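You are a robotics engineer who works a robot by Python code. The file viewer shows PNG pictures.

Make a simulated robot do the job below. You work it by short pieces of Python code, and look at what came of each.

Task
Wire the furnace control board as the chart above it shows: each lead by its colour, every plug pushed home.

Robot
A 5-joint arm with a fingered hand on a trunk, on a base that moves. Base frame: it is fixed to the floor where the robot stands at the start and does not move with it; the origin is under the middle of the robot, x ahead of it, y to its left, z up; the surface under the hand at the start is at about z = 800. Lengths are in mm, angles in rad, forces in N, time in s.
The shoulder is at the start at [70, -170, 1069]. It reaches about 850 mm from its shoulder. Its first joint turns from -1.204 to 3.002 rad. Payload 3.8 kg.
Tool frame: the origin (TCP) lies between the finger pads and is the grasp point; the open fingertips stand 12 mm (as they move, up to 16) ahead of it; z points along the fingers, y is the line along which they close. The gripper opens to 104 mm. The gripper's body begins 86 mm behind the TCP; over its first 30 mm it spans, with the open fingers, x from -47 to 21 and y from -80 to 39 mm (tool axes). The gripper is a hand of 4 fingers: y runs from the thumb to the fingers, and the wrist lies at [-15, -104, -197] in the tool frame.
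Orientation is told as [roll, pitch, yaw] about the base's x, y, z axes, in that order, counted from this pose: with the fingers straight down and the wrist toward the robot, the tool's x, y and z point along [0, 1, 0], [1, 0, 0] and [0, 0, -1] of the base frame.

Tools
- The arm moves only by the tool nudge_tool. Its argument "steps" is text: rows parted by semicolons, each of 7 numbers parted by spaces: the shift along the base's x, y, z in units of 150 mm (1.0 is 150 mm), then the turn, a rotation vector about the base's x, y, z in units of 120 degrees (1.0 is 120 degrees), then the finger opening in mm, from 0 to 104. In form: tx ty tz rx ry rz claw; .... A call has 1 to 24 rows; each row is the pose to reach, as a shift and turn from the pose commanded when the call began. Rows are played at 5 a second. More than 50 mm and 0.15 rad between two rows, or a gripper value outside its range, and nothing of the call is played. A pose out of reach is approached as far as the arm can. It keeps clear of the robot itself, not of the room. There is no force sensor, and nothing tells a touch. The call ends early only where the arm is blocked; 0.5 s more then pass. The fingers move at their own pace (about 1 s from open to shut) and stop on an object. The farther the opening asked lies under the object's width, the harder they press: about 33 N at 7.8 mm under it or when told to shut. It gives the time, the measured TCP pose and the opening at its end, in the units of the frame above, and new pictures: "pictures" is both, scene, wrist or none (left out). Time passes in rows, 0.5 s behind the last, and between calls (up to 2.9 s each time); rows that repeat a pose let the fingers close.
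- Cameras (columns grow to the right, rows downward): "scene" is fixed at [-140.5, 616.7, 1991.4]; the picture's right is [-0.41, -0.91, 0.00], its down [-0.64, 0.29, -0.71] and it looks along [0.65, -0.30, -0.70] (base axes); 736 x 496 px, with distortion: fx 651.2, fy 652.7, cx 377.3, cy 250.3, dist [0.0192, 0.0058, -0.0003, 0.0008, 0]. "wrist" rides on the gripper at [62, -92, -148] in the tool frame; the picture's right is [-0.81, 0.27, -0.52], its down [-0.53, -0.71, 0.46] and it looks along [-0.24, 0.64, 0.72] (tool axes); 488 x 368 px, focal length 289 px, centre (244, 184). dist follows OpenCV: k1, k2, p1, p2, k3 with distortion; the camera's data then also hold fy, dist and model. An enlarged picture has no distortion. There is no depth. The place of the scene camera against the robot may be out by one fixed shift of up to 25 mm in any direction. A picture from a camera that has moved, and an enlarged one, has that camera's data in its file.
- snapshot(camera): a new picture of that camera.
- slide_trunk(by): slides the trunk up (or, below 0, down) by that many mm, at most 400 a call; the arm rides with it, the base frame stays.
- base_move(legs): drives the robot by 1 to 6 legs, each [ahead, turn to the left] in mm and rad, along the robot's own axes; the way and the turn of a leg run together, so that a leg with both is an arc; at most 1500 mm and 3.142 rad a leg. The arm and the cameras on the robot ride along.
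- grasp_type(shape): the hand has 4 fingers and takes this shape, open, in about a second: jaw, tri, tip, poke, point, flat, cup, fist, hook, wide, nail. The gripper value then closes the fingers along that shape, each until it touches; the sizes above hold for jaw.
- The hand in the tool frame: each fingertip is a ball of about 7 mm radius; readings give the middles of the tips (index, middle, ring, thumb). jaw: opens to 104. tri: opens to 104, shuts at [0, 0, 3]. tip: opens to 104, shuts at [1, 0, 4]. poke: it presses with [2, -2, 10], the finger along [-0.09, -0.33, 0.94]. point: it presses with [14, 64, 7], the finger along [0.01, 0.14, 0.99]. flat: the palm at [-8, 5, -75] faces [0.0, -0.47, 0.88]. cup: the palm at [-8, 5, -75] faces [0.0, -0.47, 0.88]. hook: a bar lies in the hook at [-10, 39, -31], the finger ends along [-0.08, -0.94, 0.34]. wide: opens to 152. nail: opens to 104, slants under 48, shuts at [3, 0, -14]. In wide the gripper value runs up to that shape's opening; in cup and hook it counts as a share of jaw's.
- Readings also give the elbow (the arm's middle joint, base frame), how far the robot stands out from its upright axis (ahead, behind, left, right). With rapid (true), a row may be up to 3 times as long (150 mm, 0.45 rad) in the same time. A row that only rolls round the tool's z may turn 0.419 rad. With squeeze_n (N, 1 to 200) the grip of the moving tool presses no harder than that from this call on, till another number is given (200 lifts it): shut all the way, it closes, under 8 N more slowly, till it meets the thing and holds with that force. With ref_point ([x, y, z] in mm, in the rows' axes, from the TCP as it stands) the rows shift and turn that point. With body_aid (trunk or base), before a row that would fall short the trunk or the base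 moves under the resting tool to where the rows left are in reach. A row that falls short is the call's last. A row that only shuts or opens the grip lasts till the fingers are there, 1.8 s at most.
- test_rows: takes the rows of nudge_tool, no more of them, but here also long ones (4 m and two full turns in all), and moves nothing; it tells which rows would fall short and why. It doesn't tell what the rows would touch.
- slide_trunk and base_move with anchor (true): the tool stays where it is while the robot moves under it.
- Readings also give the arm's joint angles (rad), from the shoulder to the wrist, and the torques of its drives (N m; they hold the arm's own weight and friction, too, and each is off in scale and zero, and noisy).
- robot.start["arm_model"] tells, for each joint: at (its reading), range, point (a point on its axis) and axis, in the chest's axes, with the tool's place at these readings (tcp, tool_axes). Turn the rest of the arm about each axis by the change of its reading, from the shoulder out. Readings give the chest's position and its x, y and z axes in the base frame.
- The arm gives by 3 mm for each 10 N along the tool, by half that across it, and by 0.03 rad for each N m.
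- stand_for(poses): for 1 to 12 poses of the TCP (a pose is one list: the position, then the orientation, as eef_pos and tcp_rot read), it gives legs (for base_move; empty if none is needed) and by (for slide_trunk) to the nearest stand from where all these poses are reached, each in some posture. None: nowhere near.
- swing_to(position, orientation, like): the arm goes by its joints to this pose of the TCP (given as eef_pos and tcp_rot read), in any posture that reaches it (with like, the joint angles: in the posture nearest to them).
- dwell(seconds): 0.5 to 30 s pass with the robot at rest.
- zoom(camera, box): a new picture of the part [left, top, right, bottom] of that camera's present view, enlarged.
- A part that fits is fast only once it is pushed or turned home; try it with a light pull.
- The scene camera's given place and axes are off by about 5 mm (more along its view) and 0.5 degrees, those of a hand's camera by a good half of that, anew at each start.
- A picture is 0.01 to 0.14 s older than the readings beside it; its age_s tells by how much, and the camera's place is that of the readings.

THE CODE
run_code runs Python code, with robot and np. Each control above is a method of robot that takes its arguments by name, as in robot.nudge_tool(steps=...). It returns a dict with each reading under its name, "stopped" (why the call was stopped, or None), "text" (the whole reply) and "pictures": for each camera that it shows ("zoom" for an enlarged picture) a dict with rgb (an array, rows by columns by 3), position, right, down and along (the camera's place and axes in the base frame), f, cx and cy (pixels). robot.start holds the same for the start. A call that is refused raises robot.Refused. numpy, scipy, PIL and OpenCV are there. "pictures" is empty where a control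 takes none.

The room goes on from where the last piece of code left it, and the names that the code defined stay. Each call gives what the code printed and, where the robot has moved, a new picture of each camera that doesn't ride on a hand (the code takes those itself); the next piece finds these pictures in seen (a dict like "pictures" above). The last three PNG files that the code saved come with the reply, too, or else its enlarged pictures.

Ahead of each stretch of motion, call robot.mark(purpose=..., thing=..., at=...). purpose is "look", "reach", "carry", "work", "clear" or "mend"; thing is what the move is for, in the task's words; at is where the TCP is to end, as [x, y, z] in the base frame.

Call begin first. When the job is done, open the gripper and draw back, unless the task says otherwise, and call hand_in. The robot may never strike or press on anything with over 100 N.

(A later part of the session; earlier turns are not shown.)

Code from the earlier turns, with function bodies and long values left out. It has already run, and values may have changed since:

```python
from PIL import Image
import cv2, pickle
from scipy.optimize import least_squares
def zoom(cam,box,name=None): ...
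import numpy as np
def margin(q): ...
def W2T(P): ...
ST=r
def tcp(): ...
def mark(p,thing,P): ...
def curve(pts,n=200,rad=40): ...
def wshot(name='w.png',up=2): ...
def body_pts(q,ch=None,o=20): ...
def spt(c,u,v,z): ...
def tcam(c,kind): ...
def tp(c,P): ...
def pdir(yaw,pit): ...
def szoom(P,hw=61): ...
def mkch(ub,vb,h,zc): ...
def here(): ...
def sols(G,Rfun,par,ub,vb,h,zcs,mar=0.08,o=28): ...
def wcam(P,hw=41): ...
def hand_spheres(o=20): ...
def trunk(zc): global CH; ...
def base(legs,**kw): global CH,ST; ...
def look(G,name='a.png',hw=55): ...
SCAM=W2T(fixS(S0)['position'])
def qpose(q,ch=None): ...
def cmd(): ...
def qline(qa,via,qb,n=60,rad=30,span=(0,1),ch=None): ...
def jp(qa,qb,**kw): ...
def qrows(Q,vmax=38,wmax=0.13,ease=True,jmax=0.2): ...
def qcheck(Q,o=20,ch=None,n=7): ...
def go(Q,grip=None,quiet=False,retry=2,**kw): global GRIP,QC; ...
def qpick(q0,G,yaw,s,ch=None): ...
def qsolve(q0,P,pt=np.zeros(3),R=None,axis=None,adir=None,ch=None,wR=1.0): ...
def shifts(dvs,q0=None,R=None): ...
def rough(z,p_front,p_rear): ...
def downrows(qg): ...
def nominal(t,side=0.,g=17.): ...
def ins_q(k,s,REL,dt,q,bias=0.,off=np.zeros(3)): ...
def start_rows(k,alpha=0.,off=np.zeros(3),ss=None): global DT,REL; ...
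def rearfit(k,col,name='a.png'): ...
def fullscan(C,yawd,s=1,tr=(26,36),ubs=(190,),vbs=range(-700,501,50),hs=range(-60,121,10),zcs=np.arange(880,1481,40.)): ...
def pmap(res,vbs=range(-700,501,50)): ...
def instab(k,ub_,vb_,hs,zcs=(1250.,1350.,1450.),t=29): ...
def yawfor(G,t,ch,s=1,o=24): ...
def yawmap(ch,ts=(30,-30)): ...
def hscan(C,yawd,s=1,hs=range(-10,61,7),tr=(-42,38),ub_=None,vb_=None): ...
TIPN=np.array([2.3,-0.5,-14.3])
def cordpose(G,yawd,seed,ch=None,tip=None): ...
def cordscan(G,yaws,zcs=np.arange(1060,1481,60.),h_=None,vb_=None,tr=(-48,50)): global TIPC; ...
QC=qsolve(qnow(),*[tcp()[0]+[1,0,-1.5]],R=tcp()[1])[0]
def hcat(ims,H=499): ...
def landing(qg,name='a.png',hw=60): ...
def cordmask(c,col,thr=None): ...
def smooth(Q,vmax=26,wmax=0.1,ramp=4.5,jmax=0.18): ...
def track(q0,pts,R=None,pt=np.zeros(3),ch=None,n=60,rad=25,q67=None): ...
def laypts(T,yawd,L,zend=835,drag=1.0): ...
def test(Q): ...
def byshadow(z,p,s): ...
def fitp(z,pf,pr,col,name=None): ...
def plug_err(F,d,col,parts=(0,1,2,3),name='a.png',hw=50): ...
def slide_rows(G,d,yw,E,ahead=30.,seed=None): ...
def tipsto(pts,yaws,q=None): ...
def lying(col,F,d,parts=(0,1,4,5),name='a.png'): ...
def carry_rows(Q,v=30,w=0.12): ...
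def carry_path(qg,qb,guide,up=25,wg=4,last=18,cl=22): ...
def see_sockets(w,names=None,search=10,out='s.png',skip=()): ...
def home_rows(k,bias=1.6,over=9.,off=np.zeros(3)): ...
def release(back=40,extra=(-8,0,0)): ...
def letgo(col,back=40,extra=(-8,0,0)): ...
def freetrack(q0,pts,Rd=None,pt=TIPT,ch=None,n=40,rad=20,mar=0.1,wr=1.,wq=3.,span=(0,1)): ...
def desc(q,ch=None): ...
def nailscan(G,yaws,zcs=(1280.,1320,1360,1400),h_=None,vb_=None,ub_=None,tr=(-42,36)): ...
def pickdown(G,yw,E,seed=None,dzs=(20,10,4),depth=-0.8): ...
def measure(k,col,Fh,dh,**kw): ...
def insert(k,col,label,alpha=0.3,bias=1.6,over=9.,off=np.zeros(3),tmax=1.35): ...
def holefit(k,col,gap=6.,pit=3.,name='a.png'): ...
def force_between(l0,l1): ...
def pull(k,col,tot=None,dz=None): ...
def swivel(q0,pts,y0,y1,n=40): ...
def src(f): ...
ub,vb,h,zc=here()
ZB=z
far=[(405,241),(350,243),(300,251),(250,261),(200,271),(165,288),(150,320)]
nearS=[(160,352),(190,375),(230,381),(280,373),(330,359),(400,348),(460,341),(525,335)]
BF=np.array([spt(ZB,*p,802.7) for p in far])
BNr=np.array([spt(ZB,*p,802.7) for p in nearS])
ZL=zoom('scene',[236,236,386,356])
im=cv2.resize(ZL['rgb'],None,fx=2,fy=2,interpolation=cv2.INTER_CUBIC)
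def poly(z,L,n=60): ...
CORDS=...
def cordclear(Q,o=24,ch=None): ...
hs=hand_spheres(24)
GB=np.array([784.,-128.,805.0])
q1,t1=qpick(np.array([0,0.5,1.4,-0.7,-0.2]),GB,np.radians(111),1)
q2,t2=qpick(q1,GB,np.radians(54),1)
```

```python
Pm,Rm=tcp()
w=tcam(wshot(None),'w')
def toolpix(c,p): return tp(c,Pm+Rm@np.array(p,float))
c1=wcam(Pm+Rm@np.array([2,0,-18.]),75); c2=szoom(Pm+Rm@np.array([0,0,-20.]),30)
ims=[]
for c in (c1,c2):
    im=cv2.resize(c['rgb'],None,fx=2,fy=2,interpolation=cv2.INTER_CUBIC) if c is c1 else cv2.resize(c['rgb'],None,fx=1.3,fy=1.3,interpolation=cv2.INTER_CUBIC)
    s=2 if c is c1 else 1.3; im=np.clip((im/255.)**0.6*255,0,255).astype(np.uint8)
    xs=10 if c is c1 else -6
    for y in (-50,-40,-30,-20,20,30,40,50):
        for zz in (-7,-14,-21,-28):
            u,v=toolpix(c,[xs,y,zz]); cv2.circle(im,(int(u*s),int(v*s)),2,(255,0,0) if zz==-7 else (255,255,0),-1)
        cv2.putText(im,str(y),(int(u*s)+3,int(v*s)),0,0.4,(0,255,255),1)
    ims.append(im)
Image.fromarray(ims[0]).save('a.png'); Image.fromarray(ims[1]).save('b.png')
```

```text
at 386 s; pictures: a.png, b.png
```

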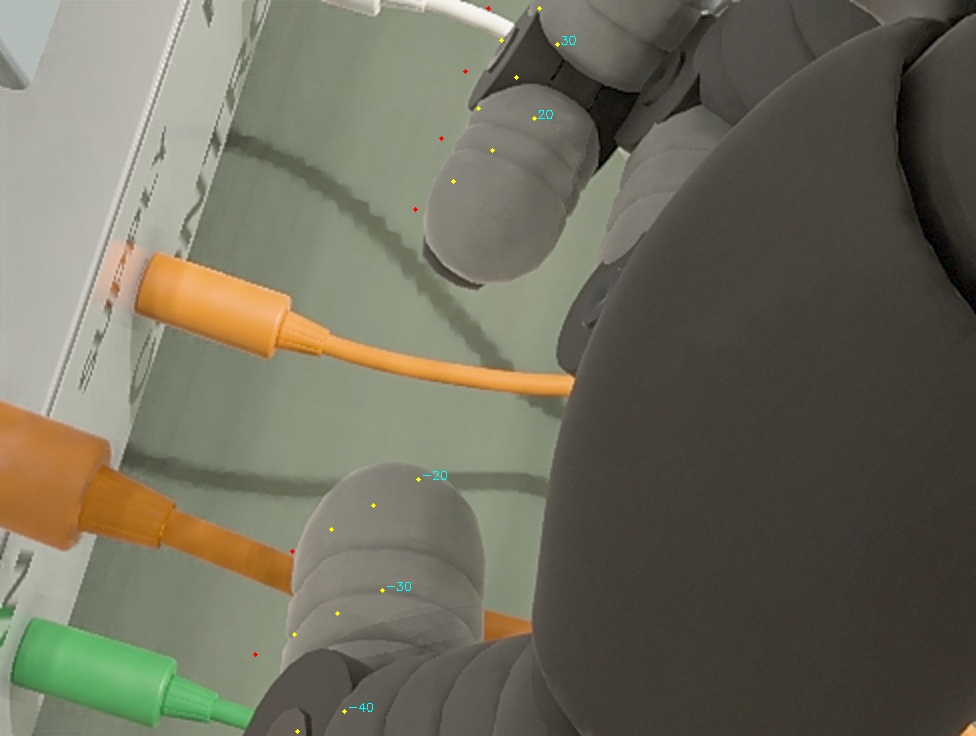

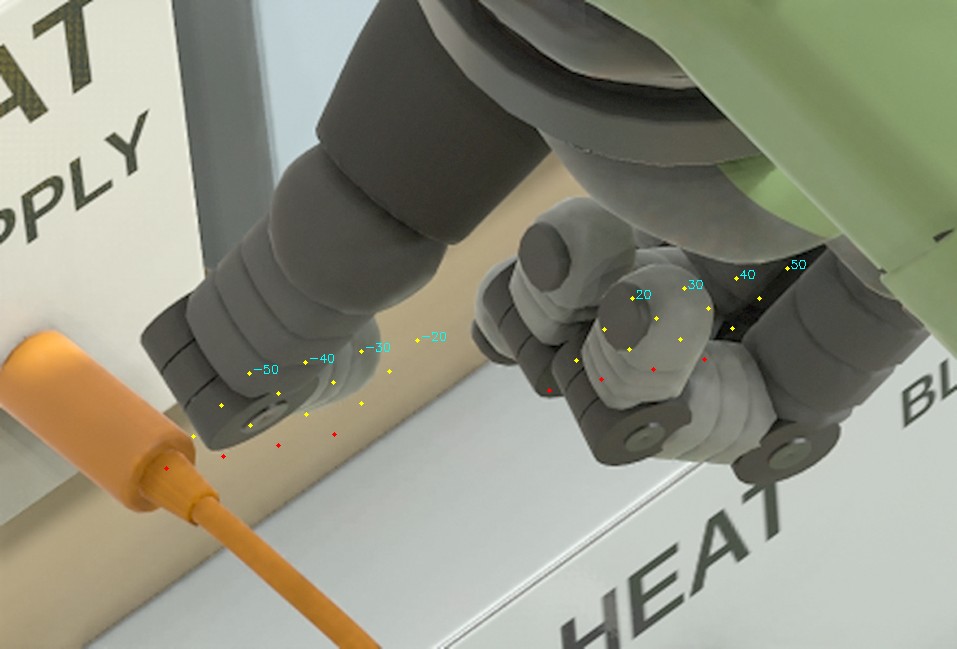

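```python
def hand_spheres(o=20):
    return np.array([[3,o/2+7,-14,7.5],[2,-o/2-7,-14,7.5],[4,o/2+28,-16,9],[5,o/2+38,-42,10],[1,-o/2-33,-17,9],[1,-o/2-33,-45,12],[3,-45,-80,20],[-15,25,-48,11],[-35,20,-52,11],[-9,3,-36,9],[-9,25,-33,10],[-27,25,-40,10],
                     [-12,10,-95,30],[-12,-45,-130,38],[-15,-104,-197,50],[65,-99,-156,19]],float)
qh=shifts([[2,-1,24]],q1)[0]; qh2=shifts([[0,0,30]],qh)[0]
Q=np.vstack([jp(QC,qh2,guide=[np.array([835,-70,1020.]),np.array([792,-135,910.])],wg=2,o=24,cl=25),qline(qh2,[],qh,n=6)])
qcheck(Q,o=24); print(cordclear(Q)); rows=qrows(Q,34,0.13); print(len(rows),test(rows))
```

```text
margins [1.18 0.51 0.82 0.1  1.12] clear {'table': (20, 2), 'dev': (51, 2)} path [(878, 19, 1039), (857, -23, 1027), (836, -63, 1007), (818, -93, 974), (803, -117, 932), (793, -132, 887), (790, -138, 818)]
{'white': (26, 163), 'orange': (39, 5), 'green': (61, 0)}
21 ([], 'every row is in reach')
at 386 s; pictures: scene
```

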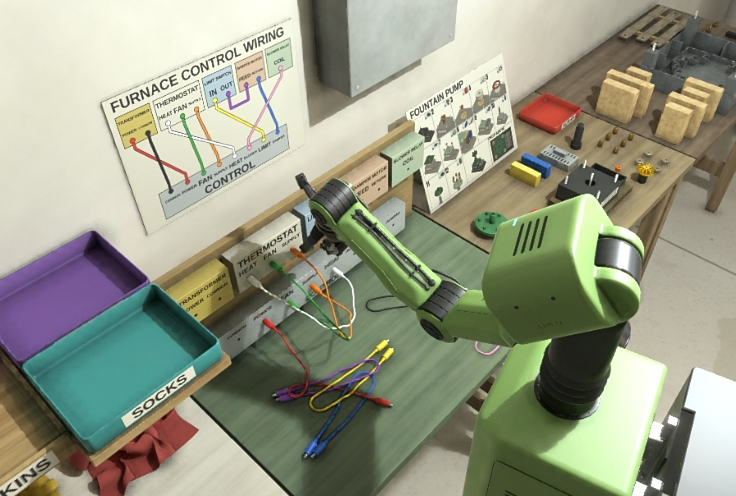

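```python
mark('reach','black lead',qpose(q2)[0])
go(rows,24)
def drawland(qs,name='a.png',hw=75,extra=(),E=None):
    ft=np.array(ST['fingertips']); E=tcp()[0]-cmd()[0] if E is None else E; o=ST['opening'] if 'opening' in ST else 24
    Pg,Rg=qpose(qs[0]); m=Pg+Rg@TIPN; ims=[]
    for c in (wcam(m,hw),szoom(m,45)):
        im=np.ascontiguousarray(np.clip((c['rgb']/255.)**0.7*255,0,255).astype(np.uint8))
        for q,col in zip(qs,[(0,255,255),(255,255,0),(255,0,255)]):
            Pg,Rg=qpose(q)
            for a,r in ((ft[0],7),(ft[3],7),(ft[0]+[0,21,-2],8),(ft[3]+[0,-26,-2],8)):
                P=Pg+E*[1,1,0]+Rg@a; cc=np.array([tp(c,np.r_[P[:2],803]+r*np.array([np.cos(x),np.sin(x),0])) for x in np.linspace(0,6.283,24)])
                cv2.polylines(im,[cc.astype(np.int32)],True,col,1,cv2.LINE_AA)
        for P in extra:
            u,v=tp(c,P); cv2.circle(im,(int(u),int(v)),2,(255,0,0),-1)
        ims.append(im)
    Image.fromarray(hcat(ims)).save(name); return ims
drawland([q1,q2],extra=list(BF)+list(BNr)); print(tcp()[0]-cmd()[0])
```

```text
t 390.9 tcp [ 788.5 -137.3  818.2] open 24.0 q [ 0.04  0.55  1.43 -0.77 -0.15] meas-cmd [-1.6  1.1 -0.5] [ 0.  5. -1.] dq 0.006
[-1.647  1.1   -0.544]
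at 391 s; pictures: scene, a.png
```

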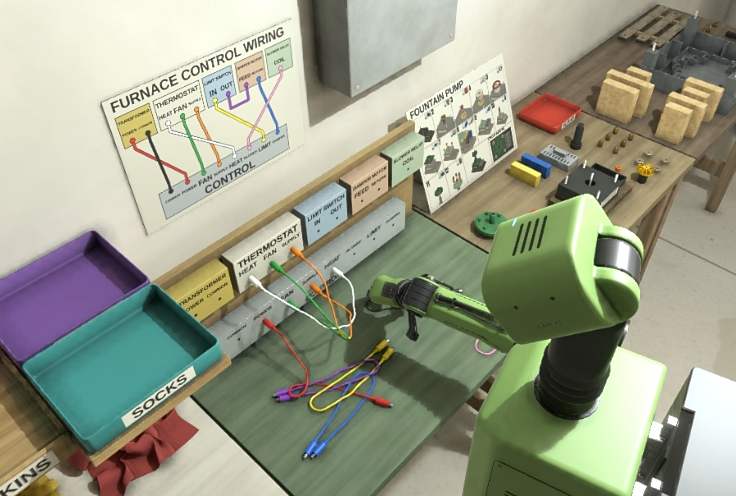

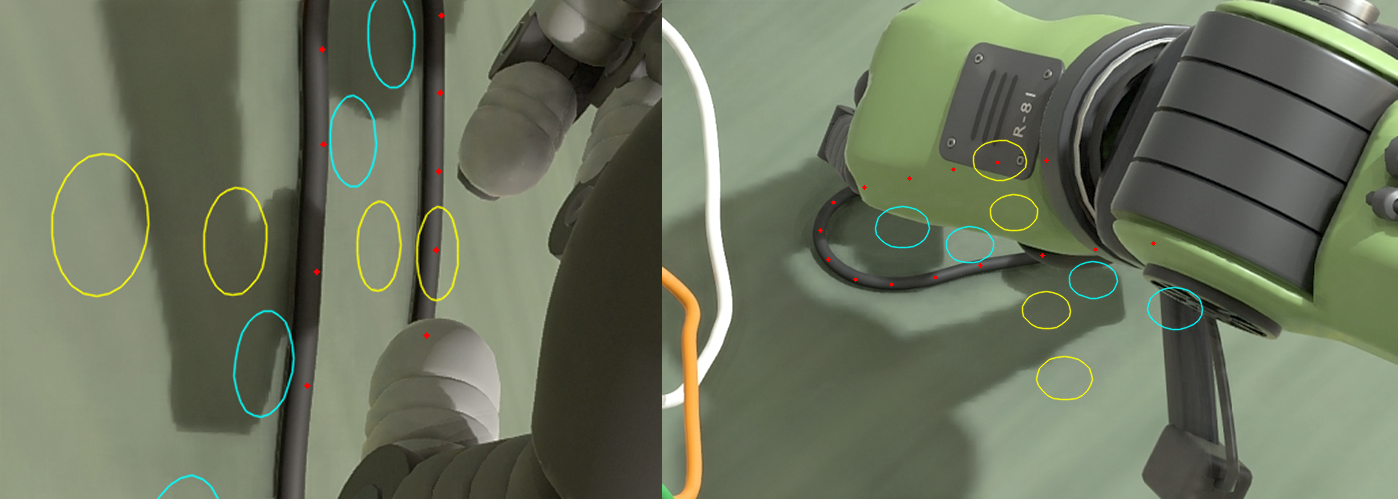

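```python
G=GB+[-0.7,0.5,-0.2]
def qtilt(q,G,yawd,roll):
    y=np.radians(yawd); r=np.radians(roll)
    return qsolve(q,G,pt=TIPN,axis=np.array([0,1.,0]),adir=np.array([np.sin(y)*np.cos(r),-np.cos(y)*np.cos(r),-np.sin(r)]))[0]
qa=qtilt(q1,G,111,1.5); Qs=[qa]
for y in np.linspace(111,54,30)[1:]: Qs.append(qtilt(Qs[-1],G,y,1.5 if y>62 else 1.5*(y-54)/8))
Qs=np.array(Qs)
rows=shifts([[0.8,-0.4,15],[0.3,0,7],[0,0,2.5]],qa)+[qa]+qrows(Qs,30,0.13)
print(len(rows),test(rows))
go(rows,24)
look(G,hw=70); print(np.round(ST['fingertips'],1), (tcp()[0]+tcp()[1]@TIPN).round(1))
```

```text
15 ([], 'every row is in reach')
t 394.3 tcp [ 781.  -127.4  793.6] open 23.3 q [ 0.18  0.51  1.3  -1.07  0.88] meas-cmd [-1.1  2.7  3. ] [-0. -4.  2.] dq 0.013
[[  1.8  18.5 -14.3]
 [ -8.2  -3.9 -46.6]
 [-24.9  -6.7 -55.3]
 [  2.2 -19.4 -14.5]] [ 782.2 -124.8  807.8]
at 394 s; pictures: scene, a.png
```

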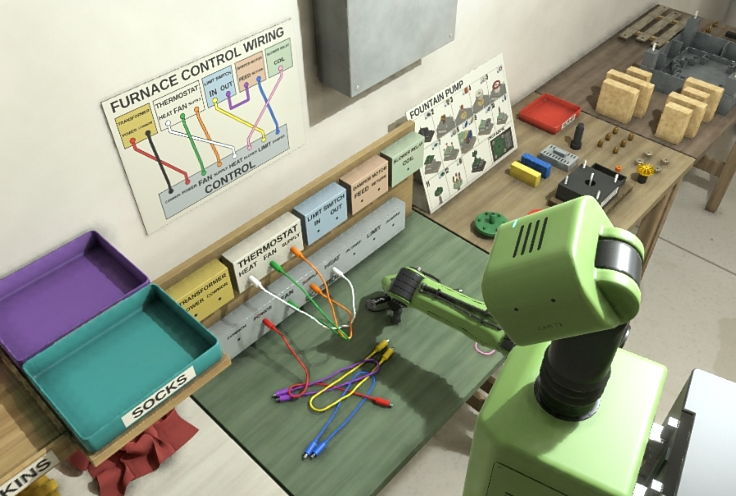

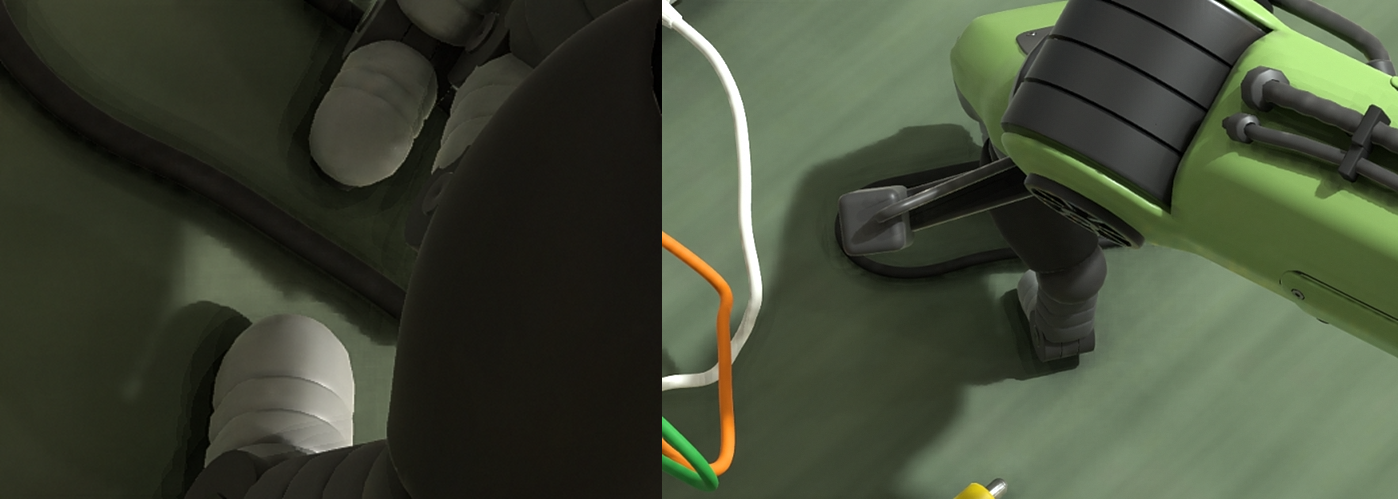

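```python
def bright(im,g=0.55): return np.ascontiguousarray(np.clip((im/255.)**g*255,0,255).astype(np.uint8))
Pm,Rm=tcp(); c=wcam(Pm+Rm@np.array([8,30,-10.]),70); im=bright(c['rgb'])
for P in list(BF)+list(BNr):
    u,v=tp(c,P); cv2.circle(im,(int(u),int(v)),2,(255,0,0),-1)
Image.fromarray(cv2.resize(im,None,fx=2,fy=2,interpolation=cv2.INTER_CUBIC)).save('a.png')
cs=szoom(G+[20,0,0],35); im=bright(cs['rgb'],0.6)
for P in list(BF)+list(BNr):
    u,v=tp(cs,P); cv2.circle(im,(int(u),int(v)),2,(255,0,0),-1)
Image.fromarray(im).save('b.png'); print(ST['joint torques'])
ft=np.array(ST['fingertips']); print([(Pm+Rm@ft[i]).round(1) for i in (0,3)])
```

```text
[5.93, 9.89, -1.74, 1.19, -0.17, -0.74, -0.05]
[array([ 797.3, -136.3,  807.9]), array([ 766.8, -113.8,  808. ])]
at 394 s; pictures: a.png, b.png
```

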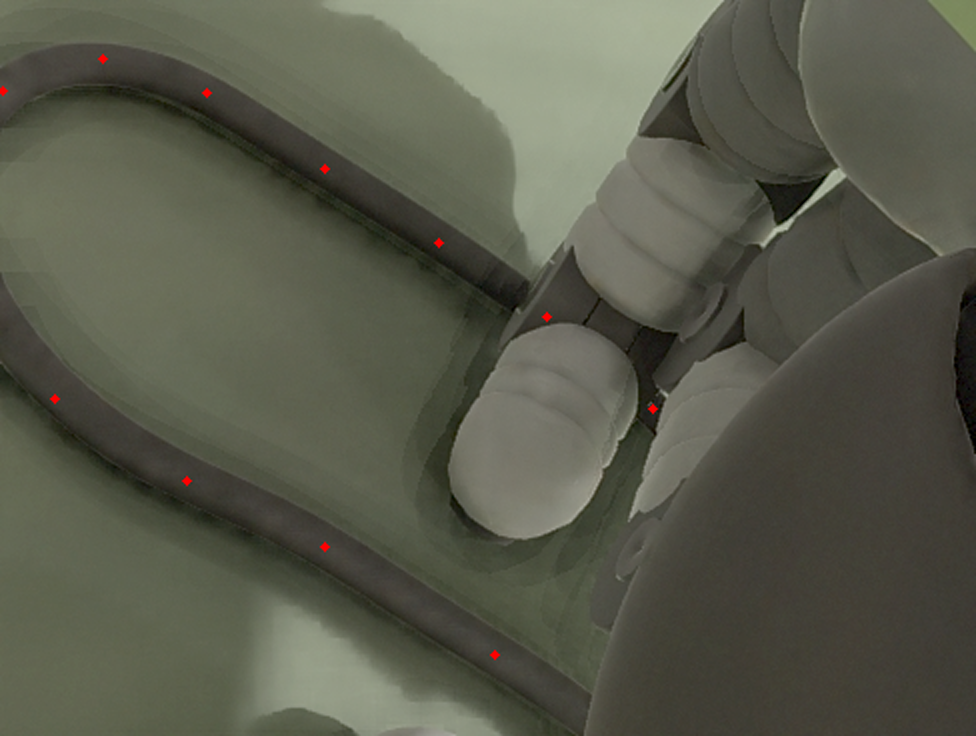

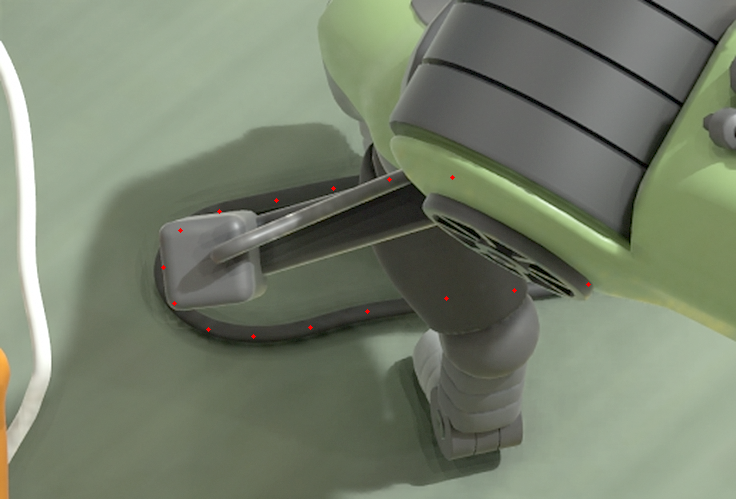

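```python
go([QC]*3,0,squeeze_n=6); print(np.round(ST['fingertips'],1)[[0,3]])
mark('carry','black lead',np.array([560,-10,835.]))
rows=shifts([[0,0,6],[-1,-1,14],[-3,-3,24],[-6,-7,36]]); go(rows,0,squeeze_n=6)
Pm,Rm=tcp(); c=wcam(Pm+Rm@TIPN,70); cs=szoom(Pm,60)
Image.fromarray(hcat([bright(c['rgb']),bright(cs['rgb'],0.7)])).save('a.png'); print(np.round(ST['fingertips'],1)[[0,3]])
```

```text
t 395.8 tcp [ 779.5 -128.8  793.4] open 0.8 q [ 0.18  0.52  1.29 -1.07  0.88] meas-cmd [-2.5  1.3  2.8] [ 1. -5. -3.] dq 0.008
[[  4.1   6.6 -14. ]
 [  2.4  -8.3 -15.2]]
t 397.1 tcp [ 773.8 -136.8  826. ] open 0.0 q [ 0.14  0.56  1.44 -1.19  0.9 ] meas-cmd [-2.2  0.2 -0.6] [ 0.  3. -2.] dq 0.007
[[  4.2   5.1 -13.5]
 [  1.4  -8.3 -14. ]]
at 397 s; pictures: scene, a.png
```

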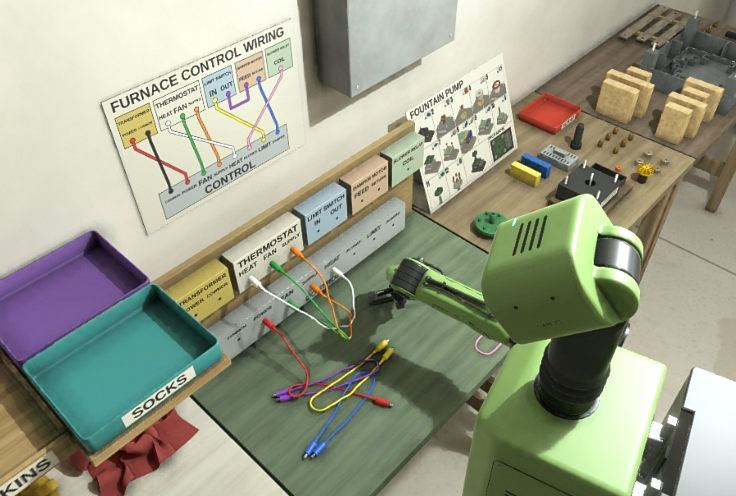

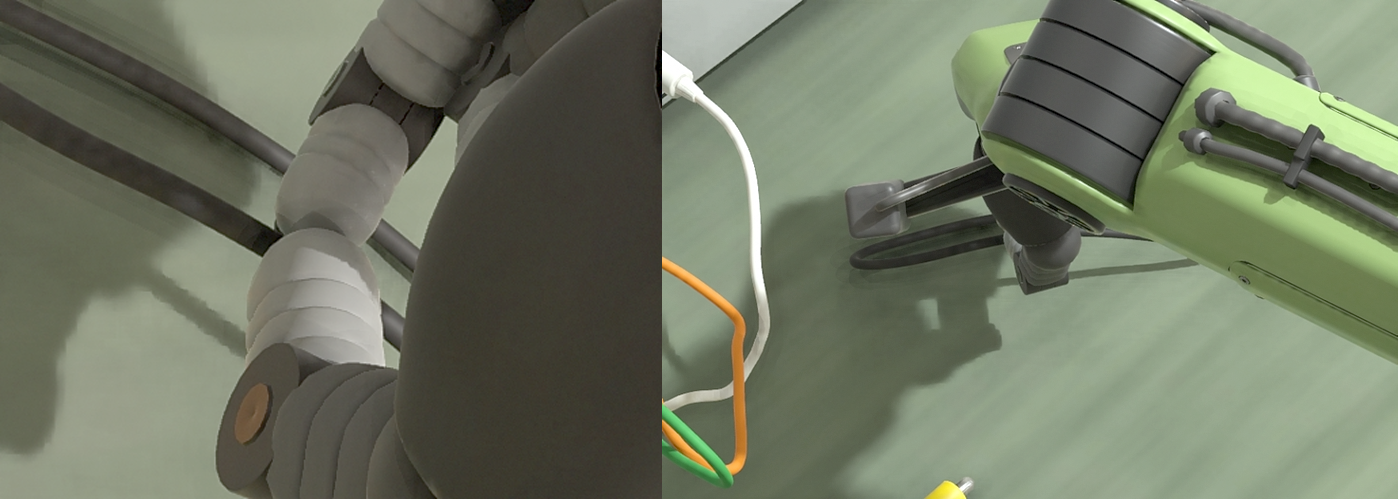

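```python
ch2=mkch(ub,vb,h,1480.)
print(desc(QC))
for P in [(700,-225,1160),(600,-100,1170),(575,50,1170),(570,200,1170),(570,285,1150),(568,200,1080),(565,130,1000),(562,50,900),(560,-10,835)]:
    out=[]
    for y in (50,70,90,110):
        q,e=qsolve(np.array([0.1,0.6,1.8,-1.2,0.6]),np.array(P,float),pt=TIPN,axis=np.array([0,1.,0]),adir=np.array([np.sin(np.radians(y)),-np.cos(np.radians(y)),0]),ch=ch2)
        R=qpose(q,ch2)[1]; out.append(f"y{y}: t{np.degrees(np.arcsin(R[:,2]@pdir(np.radians(y),0))):.0f} m{margin(q):.2f} e{e:.0f} {q.round(1)}")
    print(P,' | '.join(out))
```

```text
[ 776. -137.  827.] xaz 53 t -3 ytilt 2 q [ 0.14  0.56  1.43 -1.19  0.9 ]
(700, -225, 1160) y50: t-34 m0.13 e0 [ 0.1  0.8  1.8 -1.9  0.6] | y70: t-42 m0.32 e0 [-0.   0.9  1.9 -1.7  0.5] | y90: t-50 m0.51 e0 [-0.3  1.1  2.  -1.4  0.4] | y110: t-51 m0.48 e12 [-0.7  1.5  2.  -1.1  0.8]
(600, -100, 1170) y50: t-22 m-0.19 e0 [-0.1  0.7  2.4 -2.2  0.9] | y70: t-29 m-0.01 e0 [-0.2  0.8  2.4 -2.   0.7] | y90: t-36 m0.02 e0 [-0.4  0.9  2.5 -1.8  0.5] | y110: t-39 m-0.00 e5 [-0.7  1.5  2.5 -1.4  1. ]
(575, 50, 1170) y50: t29 m-0.16 e6 [-0.4  0.6  2.7 -1.6  1.5] | y70: t5 m-0.13 e0 [-0.2  0.4  2.6 -1.9  0.8] | y90: t-8 m-0.12 e0 [-0.1  0.4  2.6 -1.9  0.4] | y110: t-20 m-0.14 e0 [-0.2  0.3  2.7 -1.8 -0. ]
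(570, 200, 1170) y50: t56 m-0.35 e0 [-0.6 -0.5  2.5 -0.7  0.7] | y70: t39 m-0.08 e0 [-0.4 -0.3  2.6 -1.3  0.6] | y90: t21 m-0.06 e0 [-0.2 -0.2  2.6 -1.7  0.3] | y110: t7 m-0.04 e0 [-0.1 -0.2  2.5 -1.9 -0.1]
(570, 285, 1150) y50: t39 m-1.18 e5 [-0.7 -1.4  2.3 -0.6 -0.3] | y70: t44 m-0.57 e0 [-0.5 -0.7  2.4 -1.   0.2] | y90: t33 m-0.35 e0 [-0.3 -0.5  2.4 -1.4  0.1] | y110: t20 m-0.28 e0 [-0.1 -0.5  2.4 -1.7 -0.2]
(568, 200, 1080) y50: t61 m-0.13 e0 [-0.6 -0.3  2.2 -0.3  1. ] | y70: t36 m-0.04 e0 [-0.5 -0.2  2.3 -1.   0.6] | y90: t18 m-0.02 e0 [-0.3 -0.2  2.4 -1.3  0.2] | y110: t5 m-0.03 e0 [-0.3 -0.2  2.3 -1.5 -0.2]
(565, 130, 1000) y50: t87 m0.22 e9 [-0.5  0.   1.4  0.7  1.6] | y70: t29 m0.26 e0 [-0.5  0.1  2.1 -0.8  0.8] | y90: t9 m0.22 e0 [-0.4  0.   2.2 -1.1  0.3] | y110: t-5 m0.19 e0 [-0.4  0.   2.2 -1.1 -0.1]
(562, 50, 900) y50: t87 m-0.56 e0 [ 0.2  0.1 -0.2  1.6  1.7] | y70: t22 m0.43 e0 [-0.5  0.3  1.8 -0.5  0.9] | y90: t3 m0.40 e0 [-0.4  0.2  1.8 -0.7  0.4] | y110: t-11 m0.38 e0 [-0.4  0.2  1.8 -0.7 -0. ]
(560, -10, 835) y50: t72 m-0.08 e0 [-0.1  0.2  0.3  1.1  1.6] | y70: t17 m0.49 e0 [-0.4  0.3  1.5 -0.4  0.9] | y90: t-1 m0.47 e0 [-0.4  0.3  1.5 -0.5  0.4] | y110: t-14 m0.46 e0 [-0.4  0.3  1.5 -0.4  0. ]
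at 397 s; pictures: none, as the robot has not moved
```

```python
def arc(ub,vb,h,legs):
    for a,t in legs:
        n=50
        for i in range(n): h+=t/n/2; ub+=a/n*np.cos(h); vb+=a/n*np.sin(h); h+=t/n/2
    return ub,vb,h
P0=qpose(QC)[0]+qpose(QC)[1]@TIPN
Q1=freetrack(QC,[P0,np.array([740,-175,915.]),np.array([690,-225,990.])],pt=TIPN,mar=0.25); print(desc(Q1[-1]),margin(Q1).min(),cordclear(Q1[::4],0))
legs=[[-130,np.radians(18)]]; u2,v2,h2=arc(ub,vb,h,legs); ch2=mkch(u2,v2,h2,1480.); print(u2,v2,np.degrees(h2))
P,R=qpose(Q1[-1],ch2); print('hand after',(P+R@TIPN).round(0),desc(Q1[-1],ch2))
for P in [(620,50,1150),(575,200,1150),(570,285,1120),(568,200,1060),(565,130,990),(562,50,900),(560,-10,835)]:
    out=[]
    for y in (70,90,110):
        q,e=qsolve(np.array([0.1,0.6,1.8,-1.2,0.6]),np.array(P,float),pt=TIPN,axis=np.array([0,1.,0]),adir=np.array([np.sin(np.radians(y)),-np.cos(np.radians(y)),0]),ch=ch2)
        R=qpose(q,ch2)[1]; out.append(f"y{y}: t{np.degrees(np.arcsin(R[:,2]@pdir(np.radians(y),0))):.0f} m{margin(q):.2f} e{e:.0f} {q.round(1)}")
    print(P,' | '.join(out))
for zz in (1320,1400): 
    print(zz); yawmap(mkch(u2,v2,h2,zz),ts=(30,-38))
```

```text
[ 688. -233.  978.] xaz 42 t -20 ytilt 15 q [-0.14  0.98  1.96 -1.69  1.13] 0.3154118619214439 {'white': (84, 0), 'orange': (76, 0), 'green': (83, 0)}
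62.93756806153057 147.41715238681434 32.113517764016976
hand after [ 677.  -98. 1150.] [ 677. -106. 1138.] xaz 60 t -20 ytilt 15 q [-0.14  0.98  1.96 -1.69  1.13]
(620, 50, 1150) y70: t-10 m0.05 e0 [ 0.1  0.6  2.1 -2.   0.9] | y90: t-19 m0.17 e0 [ 0.   0.6  2.2 -1.8  0.5] | y110: t-29 m0.28 e0 [-0.   0.7  2.2 -1.7  0.2]
(575, 200, 1150) y70: t38 m0.19 e0 [-0.2  0.3  2.3 -1.3  1.3] | y90: t10 m0.24 e0 [ 0.1  0.2  2.3 -1.7  0.7] | y110: t-4 m0.25 e0 [ 0.1  0.2  2.2 -1.8  0.2]
(570, 285, 1120) y70: t78 m0.23 e0 [-0.3  0.1  1.9 -0.2  1.5] | y90: t25 m0.21 e0 [ 0.   0.   2.1 -1.4  0.7] | y110: t8 m0.19 e0 [ 0.1  0.   2.1 -1.6  0.3]
(568, 200, 1060) y70: t53 m0.49 e7 [-0.3  0.3  2.  -0.6  1.5] | y90: t13 m0.40 e0 [-0.1  0.2  2.1 -1.3  0.7] | y110: t-2 m0.37 e0 [-0.   0.2  2.1 -1.4  0.3]
(565, 130, 990) y70: t40 m0.61 e8 [-0.4  0.4  1.9 -0.6  1.5] | y90: t7 m0.53 e0 [-0.2  0.4  2.  -1.1  0.8] | y110: t-7 m0.50 e0 [-0.2  0.3  1.9 -1.1  0.3]
(562, 50, 900) y70: t79 m0.31 e0 [-0.2  0.4  0.7  0.9  1.8] | y90: t4 m0.62 e0 [-0.3  0.4  1.6 -0.8  0.8] | y110: t-10 m0.60 e0 [-0.3  0.4  1.7 -0.8  0.4]
(560, -10, 835) y70: t37 m0.64 e0 [-0.3  0.5  1.1  0.1  1.5] | y90: t2 m0.63 e0 [-0.3  0.5  1.3 -0.5  0.8] | y110: t-11 m0.62 e0 [-0.3  0.4  1.3 -0.5  0.4]
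1320
              300        200        100          0       -100       -200       -300       -400
u850:      -/  -      -/  -      -/  -      -/  -      -/  -      -/  -      -/  -      -/  - 
u750:      -/  -      -/  -      -/  -      -/  -      -/  -      -/  -      -/  -      -/  - 
u650:      -/  -      -/  -      -/  -      -/  -      -/  -      -/  -      -/  -      -/  - 
u560:      -/  -      -/  -      -/  -      -/  -      -/  -      -/  -      -/  -      -/  - 
1400
              300        200        100          0       -100       -200       -300       -400
u850:      -/  -      -/  -      -/  -      -/  -      -/  -      -/  -      -/  -      -/  - 
u750:      -/  -      -/  -      -/  -      -/  -      -/  -      -/  -      -/  -      -/  - 
u650:      -/  -      -/  -      -/  -      -/  -      -/  -      -/  -      -/  -      -/  - 
u560:      -/  -      -/  -      -/  -      -/  -      -/  -      -/  -      -/  -      -/  -
at 397 s; pictures: none, as the robot has not moved
```

```python
print(W2T(np.array([0.,0,0])).round(0)); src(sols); print({k:v for k,v in ST.items() if 'stand' in k or 'ahead' in k or 'out' in k})
print(type(h2),type(u2)); print(yawfor([715,190],30,mkch(u2,v2,h2,1320.))[:3]); print(yawfor([715,190],30,mkch(182.,198.,h2,1320.))[:3])
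q,t=qpick(np.array([0.1,0.3,1.5,-0.8,0.]),np.array([715,190,810.]),np.radians(150),1,mkch(u2,v2,h2,1400.)); print(q.round(2),t)
s=robot.snapshot(camera='scene')['pictures']['scene']; print(robot.start['text'][:1500])
```

```text
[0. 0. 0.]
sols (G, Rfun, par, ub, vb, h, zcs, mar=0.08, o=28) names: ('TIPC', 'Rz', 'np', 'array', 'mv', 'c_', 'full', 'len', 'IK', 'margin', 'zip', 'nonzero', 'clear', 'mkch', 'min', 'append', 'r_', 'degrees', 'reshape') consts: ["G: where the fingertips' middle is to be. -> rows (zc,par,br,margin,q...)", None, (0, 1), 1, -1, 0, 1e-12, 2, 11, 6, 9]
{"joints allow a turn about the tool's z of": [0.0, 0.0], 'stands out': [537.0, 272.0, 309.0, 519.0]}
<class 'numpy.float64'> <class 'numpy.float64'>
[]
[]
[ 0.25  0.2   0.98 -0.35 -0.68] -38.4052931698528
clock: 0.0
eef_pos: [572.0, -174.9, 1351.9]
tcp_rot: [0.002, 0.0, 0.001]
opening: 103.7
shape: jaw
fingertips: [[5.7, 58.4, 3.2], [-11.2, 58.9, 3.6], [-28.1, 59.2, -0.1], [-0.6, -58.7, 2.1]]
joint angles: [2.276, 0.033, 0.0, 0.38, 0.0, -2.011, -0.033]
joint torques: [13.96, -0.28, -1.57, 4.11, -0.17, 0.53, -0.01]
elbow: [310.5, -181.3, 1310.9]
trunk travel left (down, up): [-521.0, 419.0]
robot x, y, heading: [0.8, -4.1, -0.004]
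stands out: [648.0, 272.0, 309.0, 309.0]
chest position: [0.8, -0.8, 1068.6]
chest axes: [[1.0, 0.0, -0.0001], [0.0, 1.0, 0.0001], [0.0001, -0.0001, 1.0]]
at 398 s; pictures: none, as the robot has not moved
```

```python
def hand_spheres(o=20):
    return np.array([[2,o/2+7,-14,7.5],[2,-o/2-7,-14,7.5],[4,o/2+28,-24,9],[5,o/2+38,-42,10],[1,-o/2-32,-26,10],[3,-45,-80,20],[-15,25,-48,11],[-35,20,-52,11],[-9,3,-36,9],
                     [-12,10,-95,30],[-12,-45,-130,38],[-15,-104,-197,50],[65,-99,-156,19],[1,-o/2-32,-50,12]],float)
for zz in (1400,): 
    print(zz); yawmap(mkch(u2,v2,h2,zz),ts=(30,-38))
rows=smooth(Q1,28,0.1,ramp=2.5); print(len(rows),test(rows))
```

```text
1400
              300        200        100          0       -100       -200       -300       -400
u850:      -/  -      -/  -      -/  -      -/  -      -/  -      -/  -      -/  -      -/  - 
u750:      -/  -     71/149     62/141     53/133     43/124      -/  -      -/  -      -/  - 
u650:     84/161     76/154     69/147     62/142     56/138     48/132     32/119      -/  - 
u560:     89/165     82/158     76/154     73/152     73/154     69/154     57/144      -/  - 
10 ([], 'every row is in reach')
at 398 s; pictures: scene
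```

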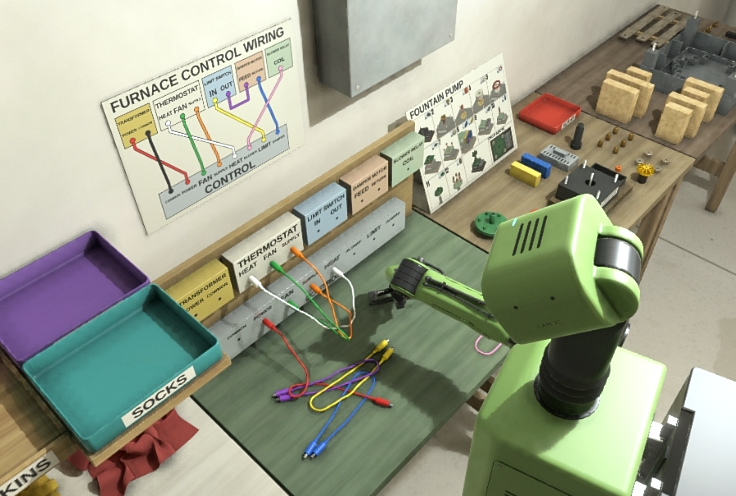

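```python
ok=go(rows,0,squeeze_n=7)
if ok: trunk(1480.)
print(desc(QC),here())
Pm,Rm=tcp(); w=wshot('b.png'); cs=szoom(Pm-[0,0,170],110); Image.fromarray(bright(cs['rgb'],0.7)).save('a.png')
```

```text
t 401.1 tcp [ 686.1 -231.3  978. ] open 0.0 q [-0.14  0.98  1.96 -1.7   1.13] meas-cmd [-1.7  1.6  0. ] [ 3.  2. -1.] dq 0.006
t 403.6 stopped: None | tcp [ 685.193 -231.95  1136.   ] open 0.0 | q [-0.145  0.979  1.962 -1.696  1.131] | chest [ 182.011  198.24  1480.   ] h 14.11
[ 688. -233. 1139.] xaz 42 t -20 ytilt 15 q [-0.14  0.98  1.96 -1.69  1.13] (np.float64(182.01143783089637), np.float64(198.23966933671412), 0.24632735402080166, np.float64(1480.6))
at 404 s; pictures: scene, b.png, a.png
```

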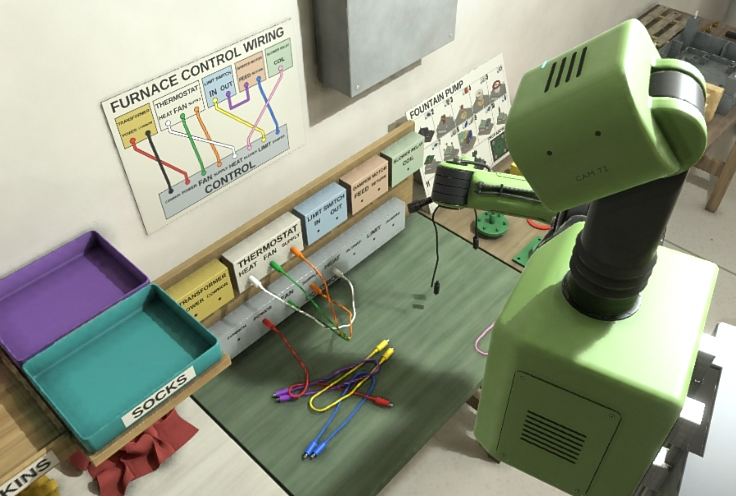

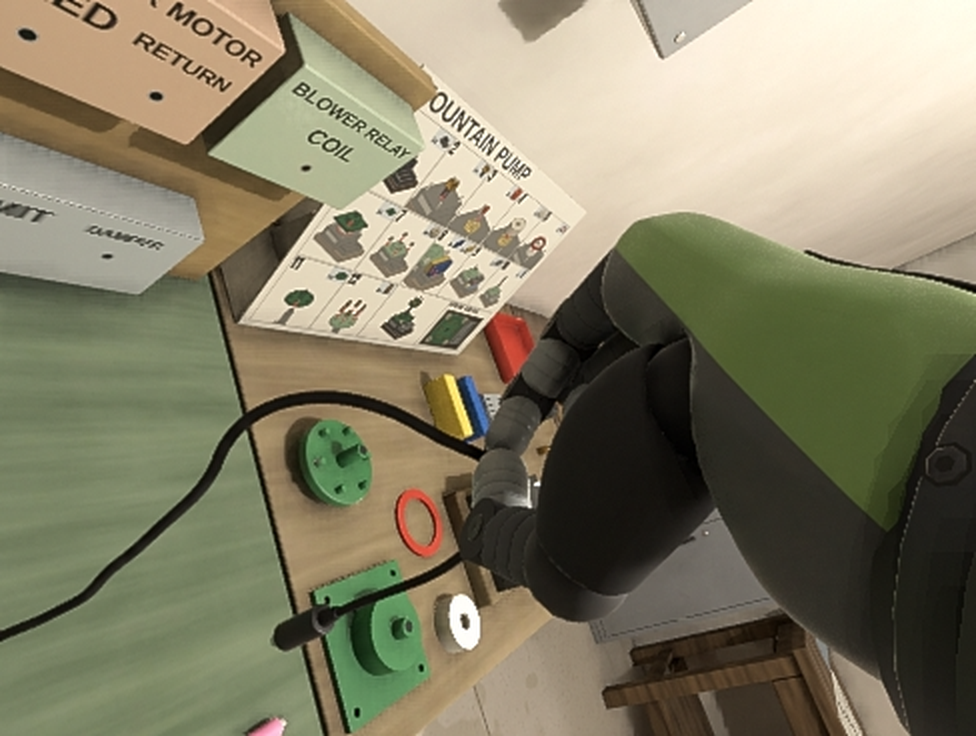

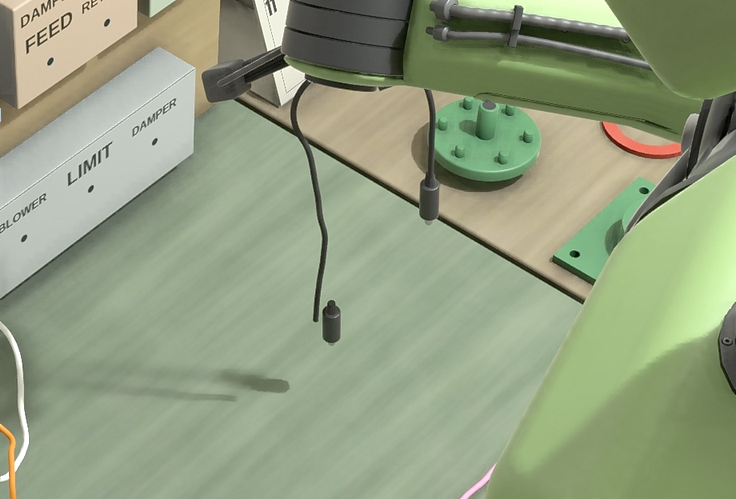

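```python
z=zoom('scene',[405,255,470,320]); Image.fromarray(bright(z['rgb'],0.7)).save('a.png')
z2=zoom('scene',[400,190,500,320]); Image.fromarray(bright(z2['rgb'],0.7)).save('b.png')
```

```text
at 408 s; pictures: a.png, b.png
```

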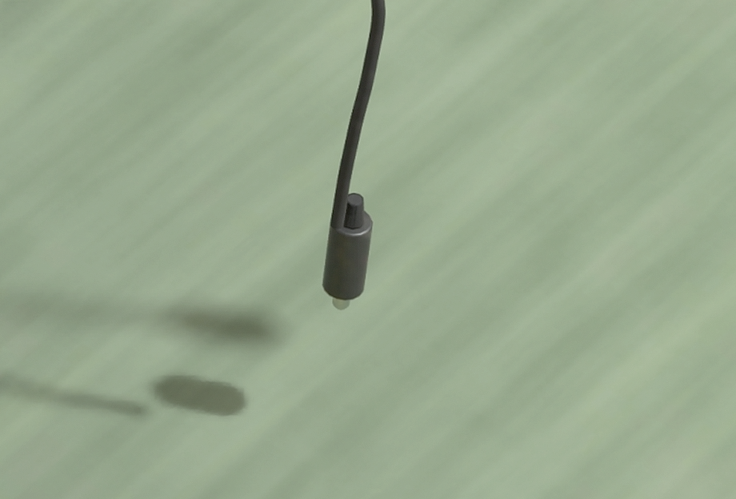

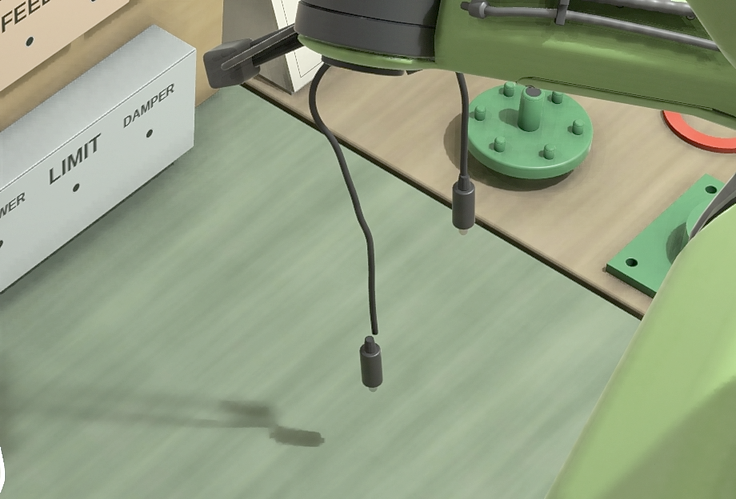

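```python
base(legs); ub,vb,h,zc=here(); print(here(),desc(QC))
Pm,Rm=tcp(); cs=szoom(Pm-[0,0,170],110); Image.fromarray(bright(cs['rgb'],0.7)).save('a.png'); ZH=cs
```

```text
t 412.3 stopped: None | tcp [ 676.124 -101.23  1137.7  ] open 0.0 | q [-0.145  0.983  1.965 -1.698  1.133] | chest [  64.243  147.006 1481.3  ] h 32.51
(np.float64(64.24273038836968), np.float64(147.00558354105888), 0.5674293485640076, np.float64(1481.3)) [ 680. -102. 1140.] xaz 60 t -20 ytilt 15 q [-0.14  0.98  1.96 -1.69  1.13]
at 412 s; pictures: scene, a.png
```

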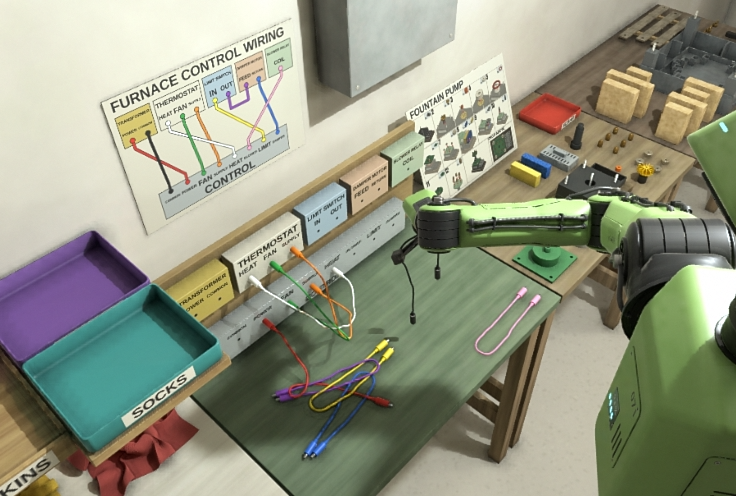

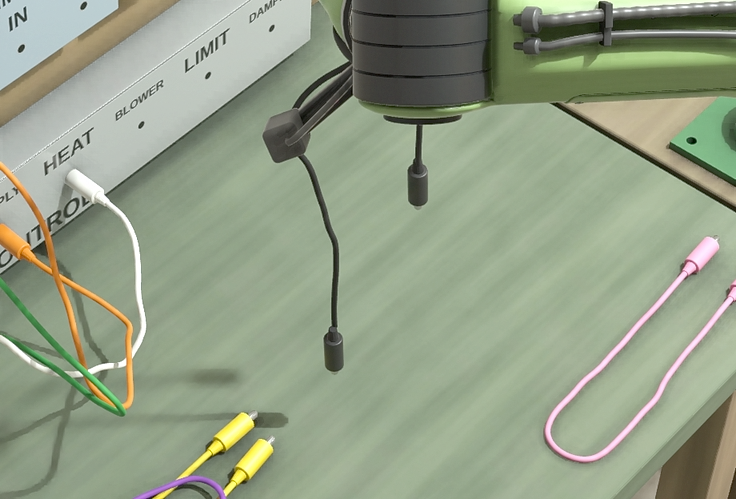

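```python
print(ZH.keys())
def ray(c,u,v):
    # table-frame ray of a tcam picture
    f=lambda X:np.array(tp(c,np.r_[X,800.5]))-[u,v]
    P=np.r_[least_squares(f,[700.,0]).x,800.5]; return c['o'],(P-c['o'])/np.linalg.norm(P-c['o'])
def cpt(c,u,v,z):
    o,d=ray(c,u,v); return o+d*(z-o[2])/d[2]
def cshadow(c,p,s):
    S=cpt(c,*s,800.5); f=lambda H:(cpt(c,*p,800.5+H)+H*np.array([0.35,0.5,0])-S)[:2]
    H=least_squares(lambda x:f(x[0]),[30.]).x[0]; return cpt(c,*p,800.5+H).round(0),f(H).round(1)
tips=tcp()[0]+tcp()[1]@TIPN; print(tips.round(0))
print(cshadow(ZH,(334,375),(288,420)),cshadow(ZH,(418,209),(238,376)))
ZP_=zoom('scene',[462,278,562,362],'a.png')
```

```text
dict_keys(['o', 'R', 'f', 'cx', 'cy', 'rgb', 'kind'])
[ 676.  -93. 1150.]
(array([687., -86., 846.]), array([-4.1, -0.6])) (array([ 678., -153.,  963.]), array([-23.1,  -3.7]))
at 415 s; pictures: a.png
```

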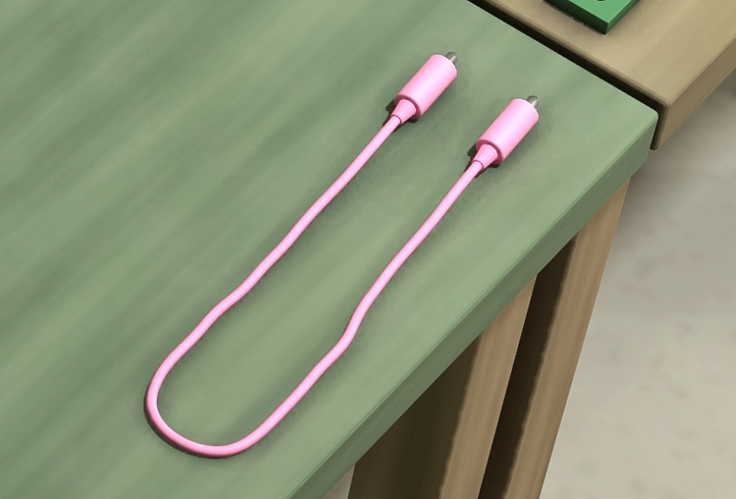

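```python
Pe=np.array([582,290,1125.]); qe,te=qpick(np.array([0.,0.1,2.0,-1.2,0.9]),Pe,np.radians(80),1); print(desc(qe),te,margin(qe))
P0=qpose(QC)[0]+qpose(QC)[1]@TIPN
Q=freetrack(QC,[P0,np.array([630,50,1152.]),np.array([590,215,1150.]),Pe],Rd=qpose(qe)[1],pt=TIPN,mar=0.15,wr=3.,rad=60); print(desc(Q[-1]),margin(Q).min())
qcheck(Q,o=5); rows=smooth(Q,28,0.1,ramp=5); print(len(rows),test(rows))
```

```text
[ 584.  297. 1112.] xaz 80 t 39 ytilt -0 q [-0.03  0.06  2.12 -1.19  1.01] 39.07448305674286 0.2348724985973079
[ 584.  297. 1112.] xaz 79 t 39 ytilt -1 q [-0.02  0.06  2.12 -1.22  1.01] 0.23398072228830236
margins [1.01 0.23 0.23 0.25 1.86] clear {} path [(680, -102, 1139), (660, -42, 1138), (638, 28, 1137), (621, 90, 1137), (605, 163, 1136), (592, 226, 1131), (583, 296, 1112)]
20 ([], 'every row is in reach')
at 419 s; pictures: scene
```

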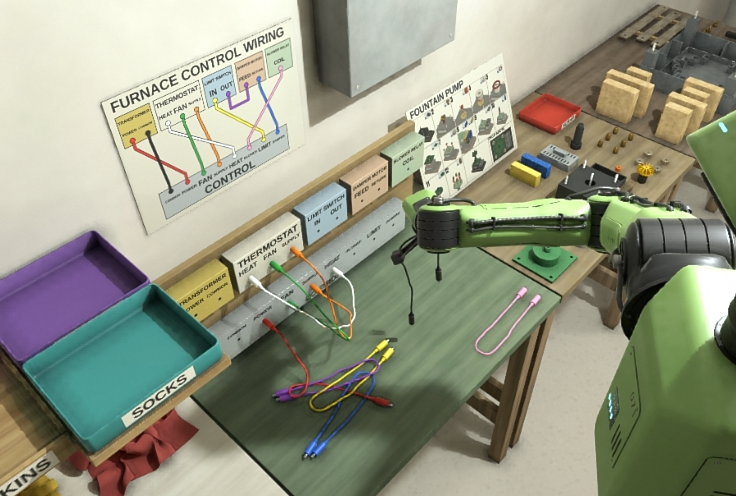

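```python
Pe=np.array([584,278,1128.]); qe,te=qpick(qe,Pe,np.radians(88),1); print(te)
Q=freetrack(QC,[P0,np.array([630,50,1152.]),np.array([592,205,1148.]),Pe],Rd=qpose(qe)[1],pt=TIPN,mar=0.15,wr=3.,rad=60)
rows=smooth(Q,28,0.1,ramp=5); print(test(rows))
go(rows,0,squeeze_n=7)
ZH=szoom(Pe-[0,0,190],110); Image.fromarray(bright(ZH['rgb'],0.7)).save('a.png'); w=wshot('b.png')
```

```text
25.070280134266948
([], 'every row is in reach')
t 426.4 tcp [ 579.7  282.6 1113. ] open 0.0 q [ 0.07  0.08  2.13 -1.45  0.79] meas-cmd [-4.8  0.6 -1.1] [ 1.  3. -2.] dq 0.006
at 427 s; pictures: scene, a.png, b.png
```

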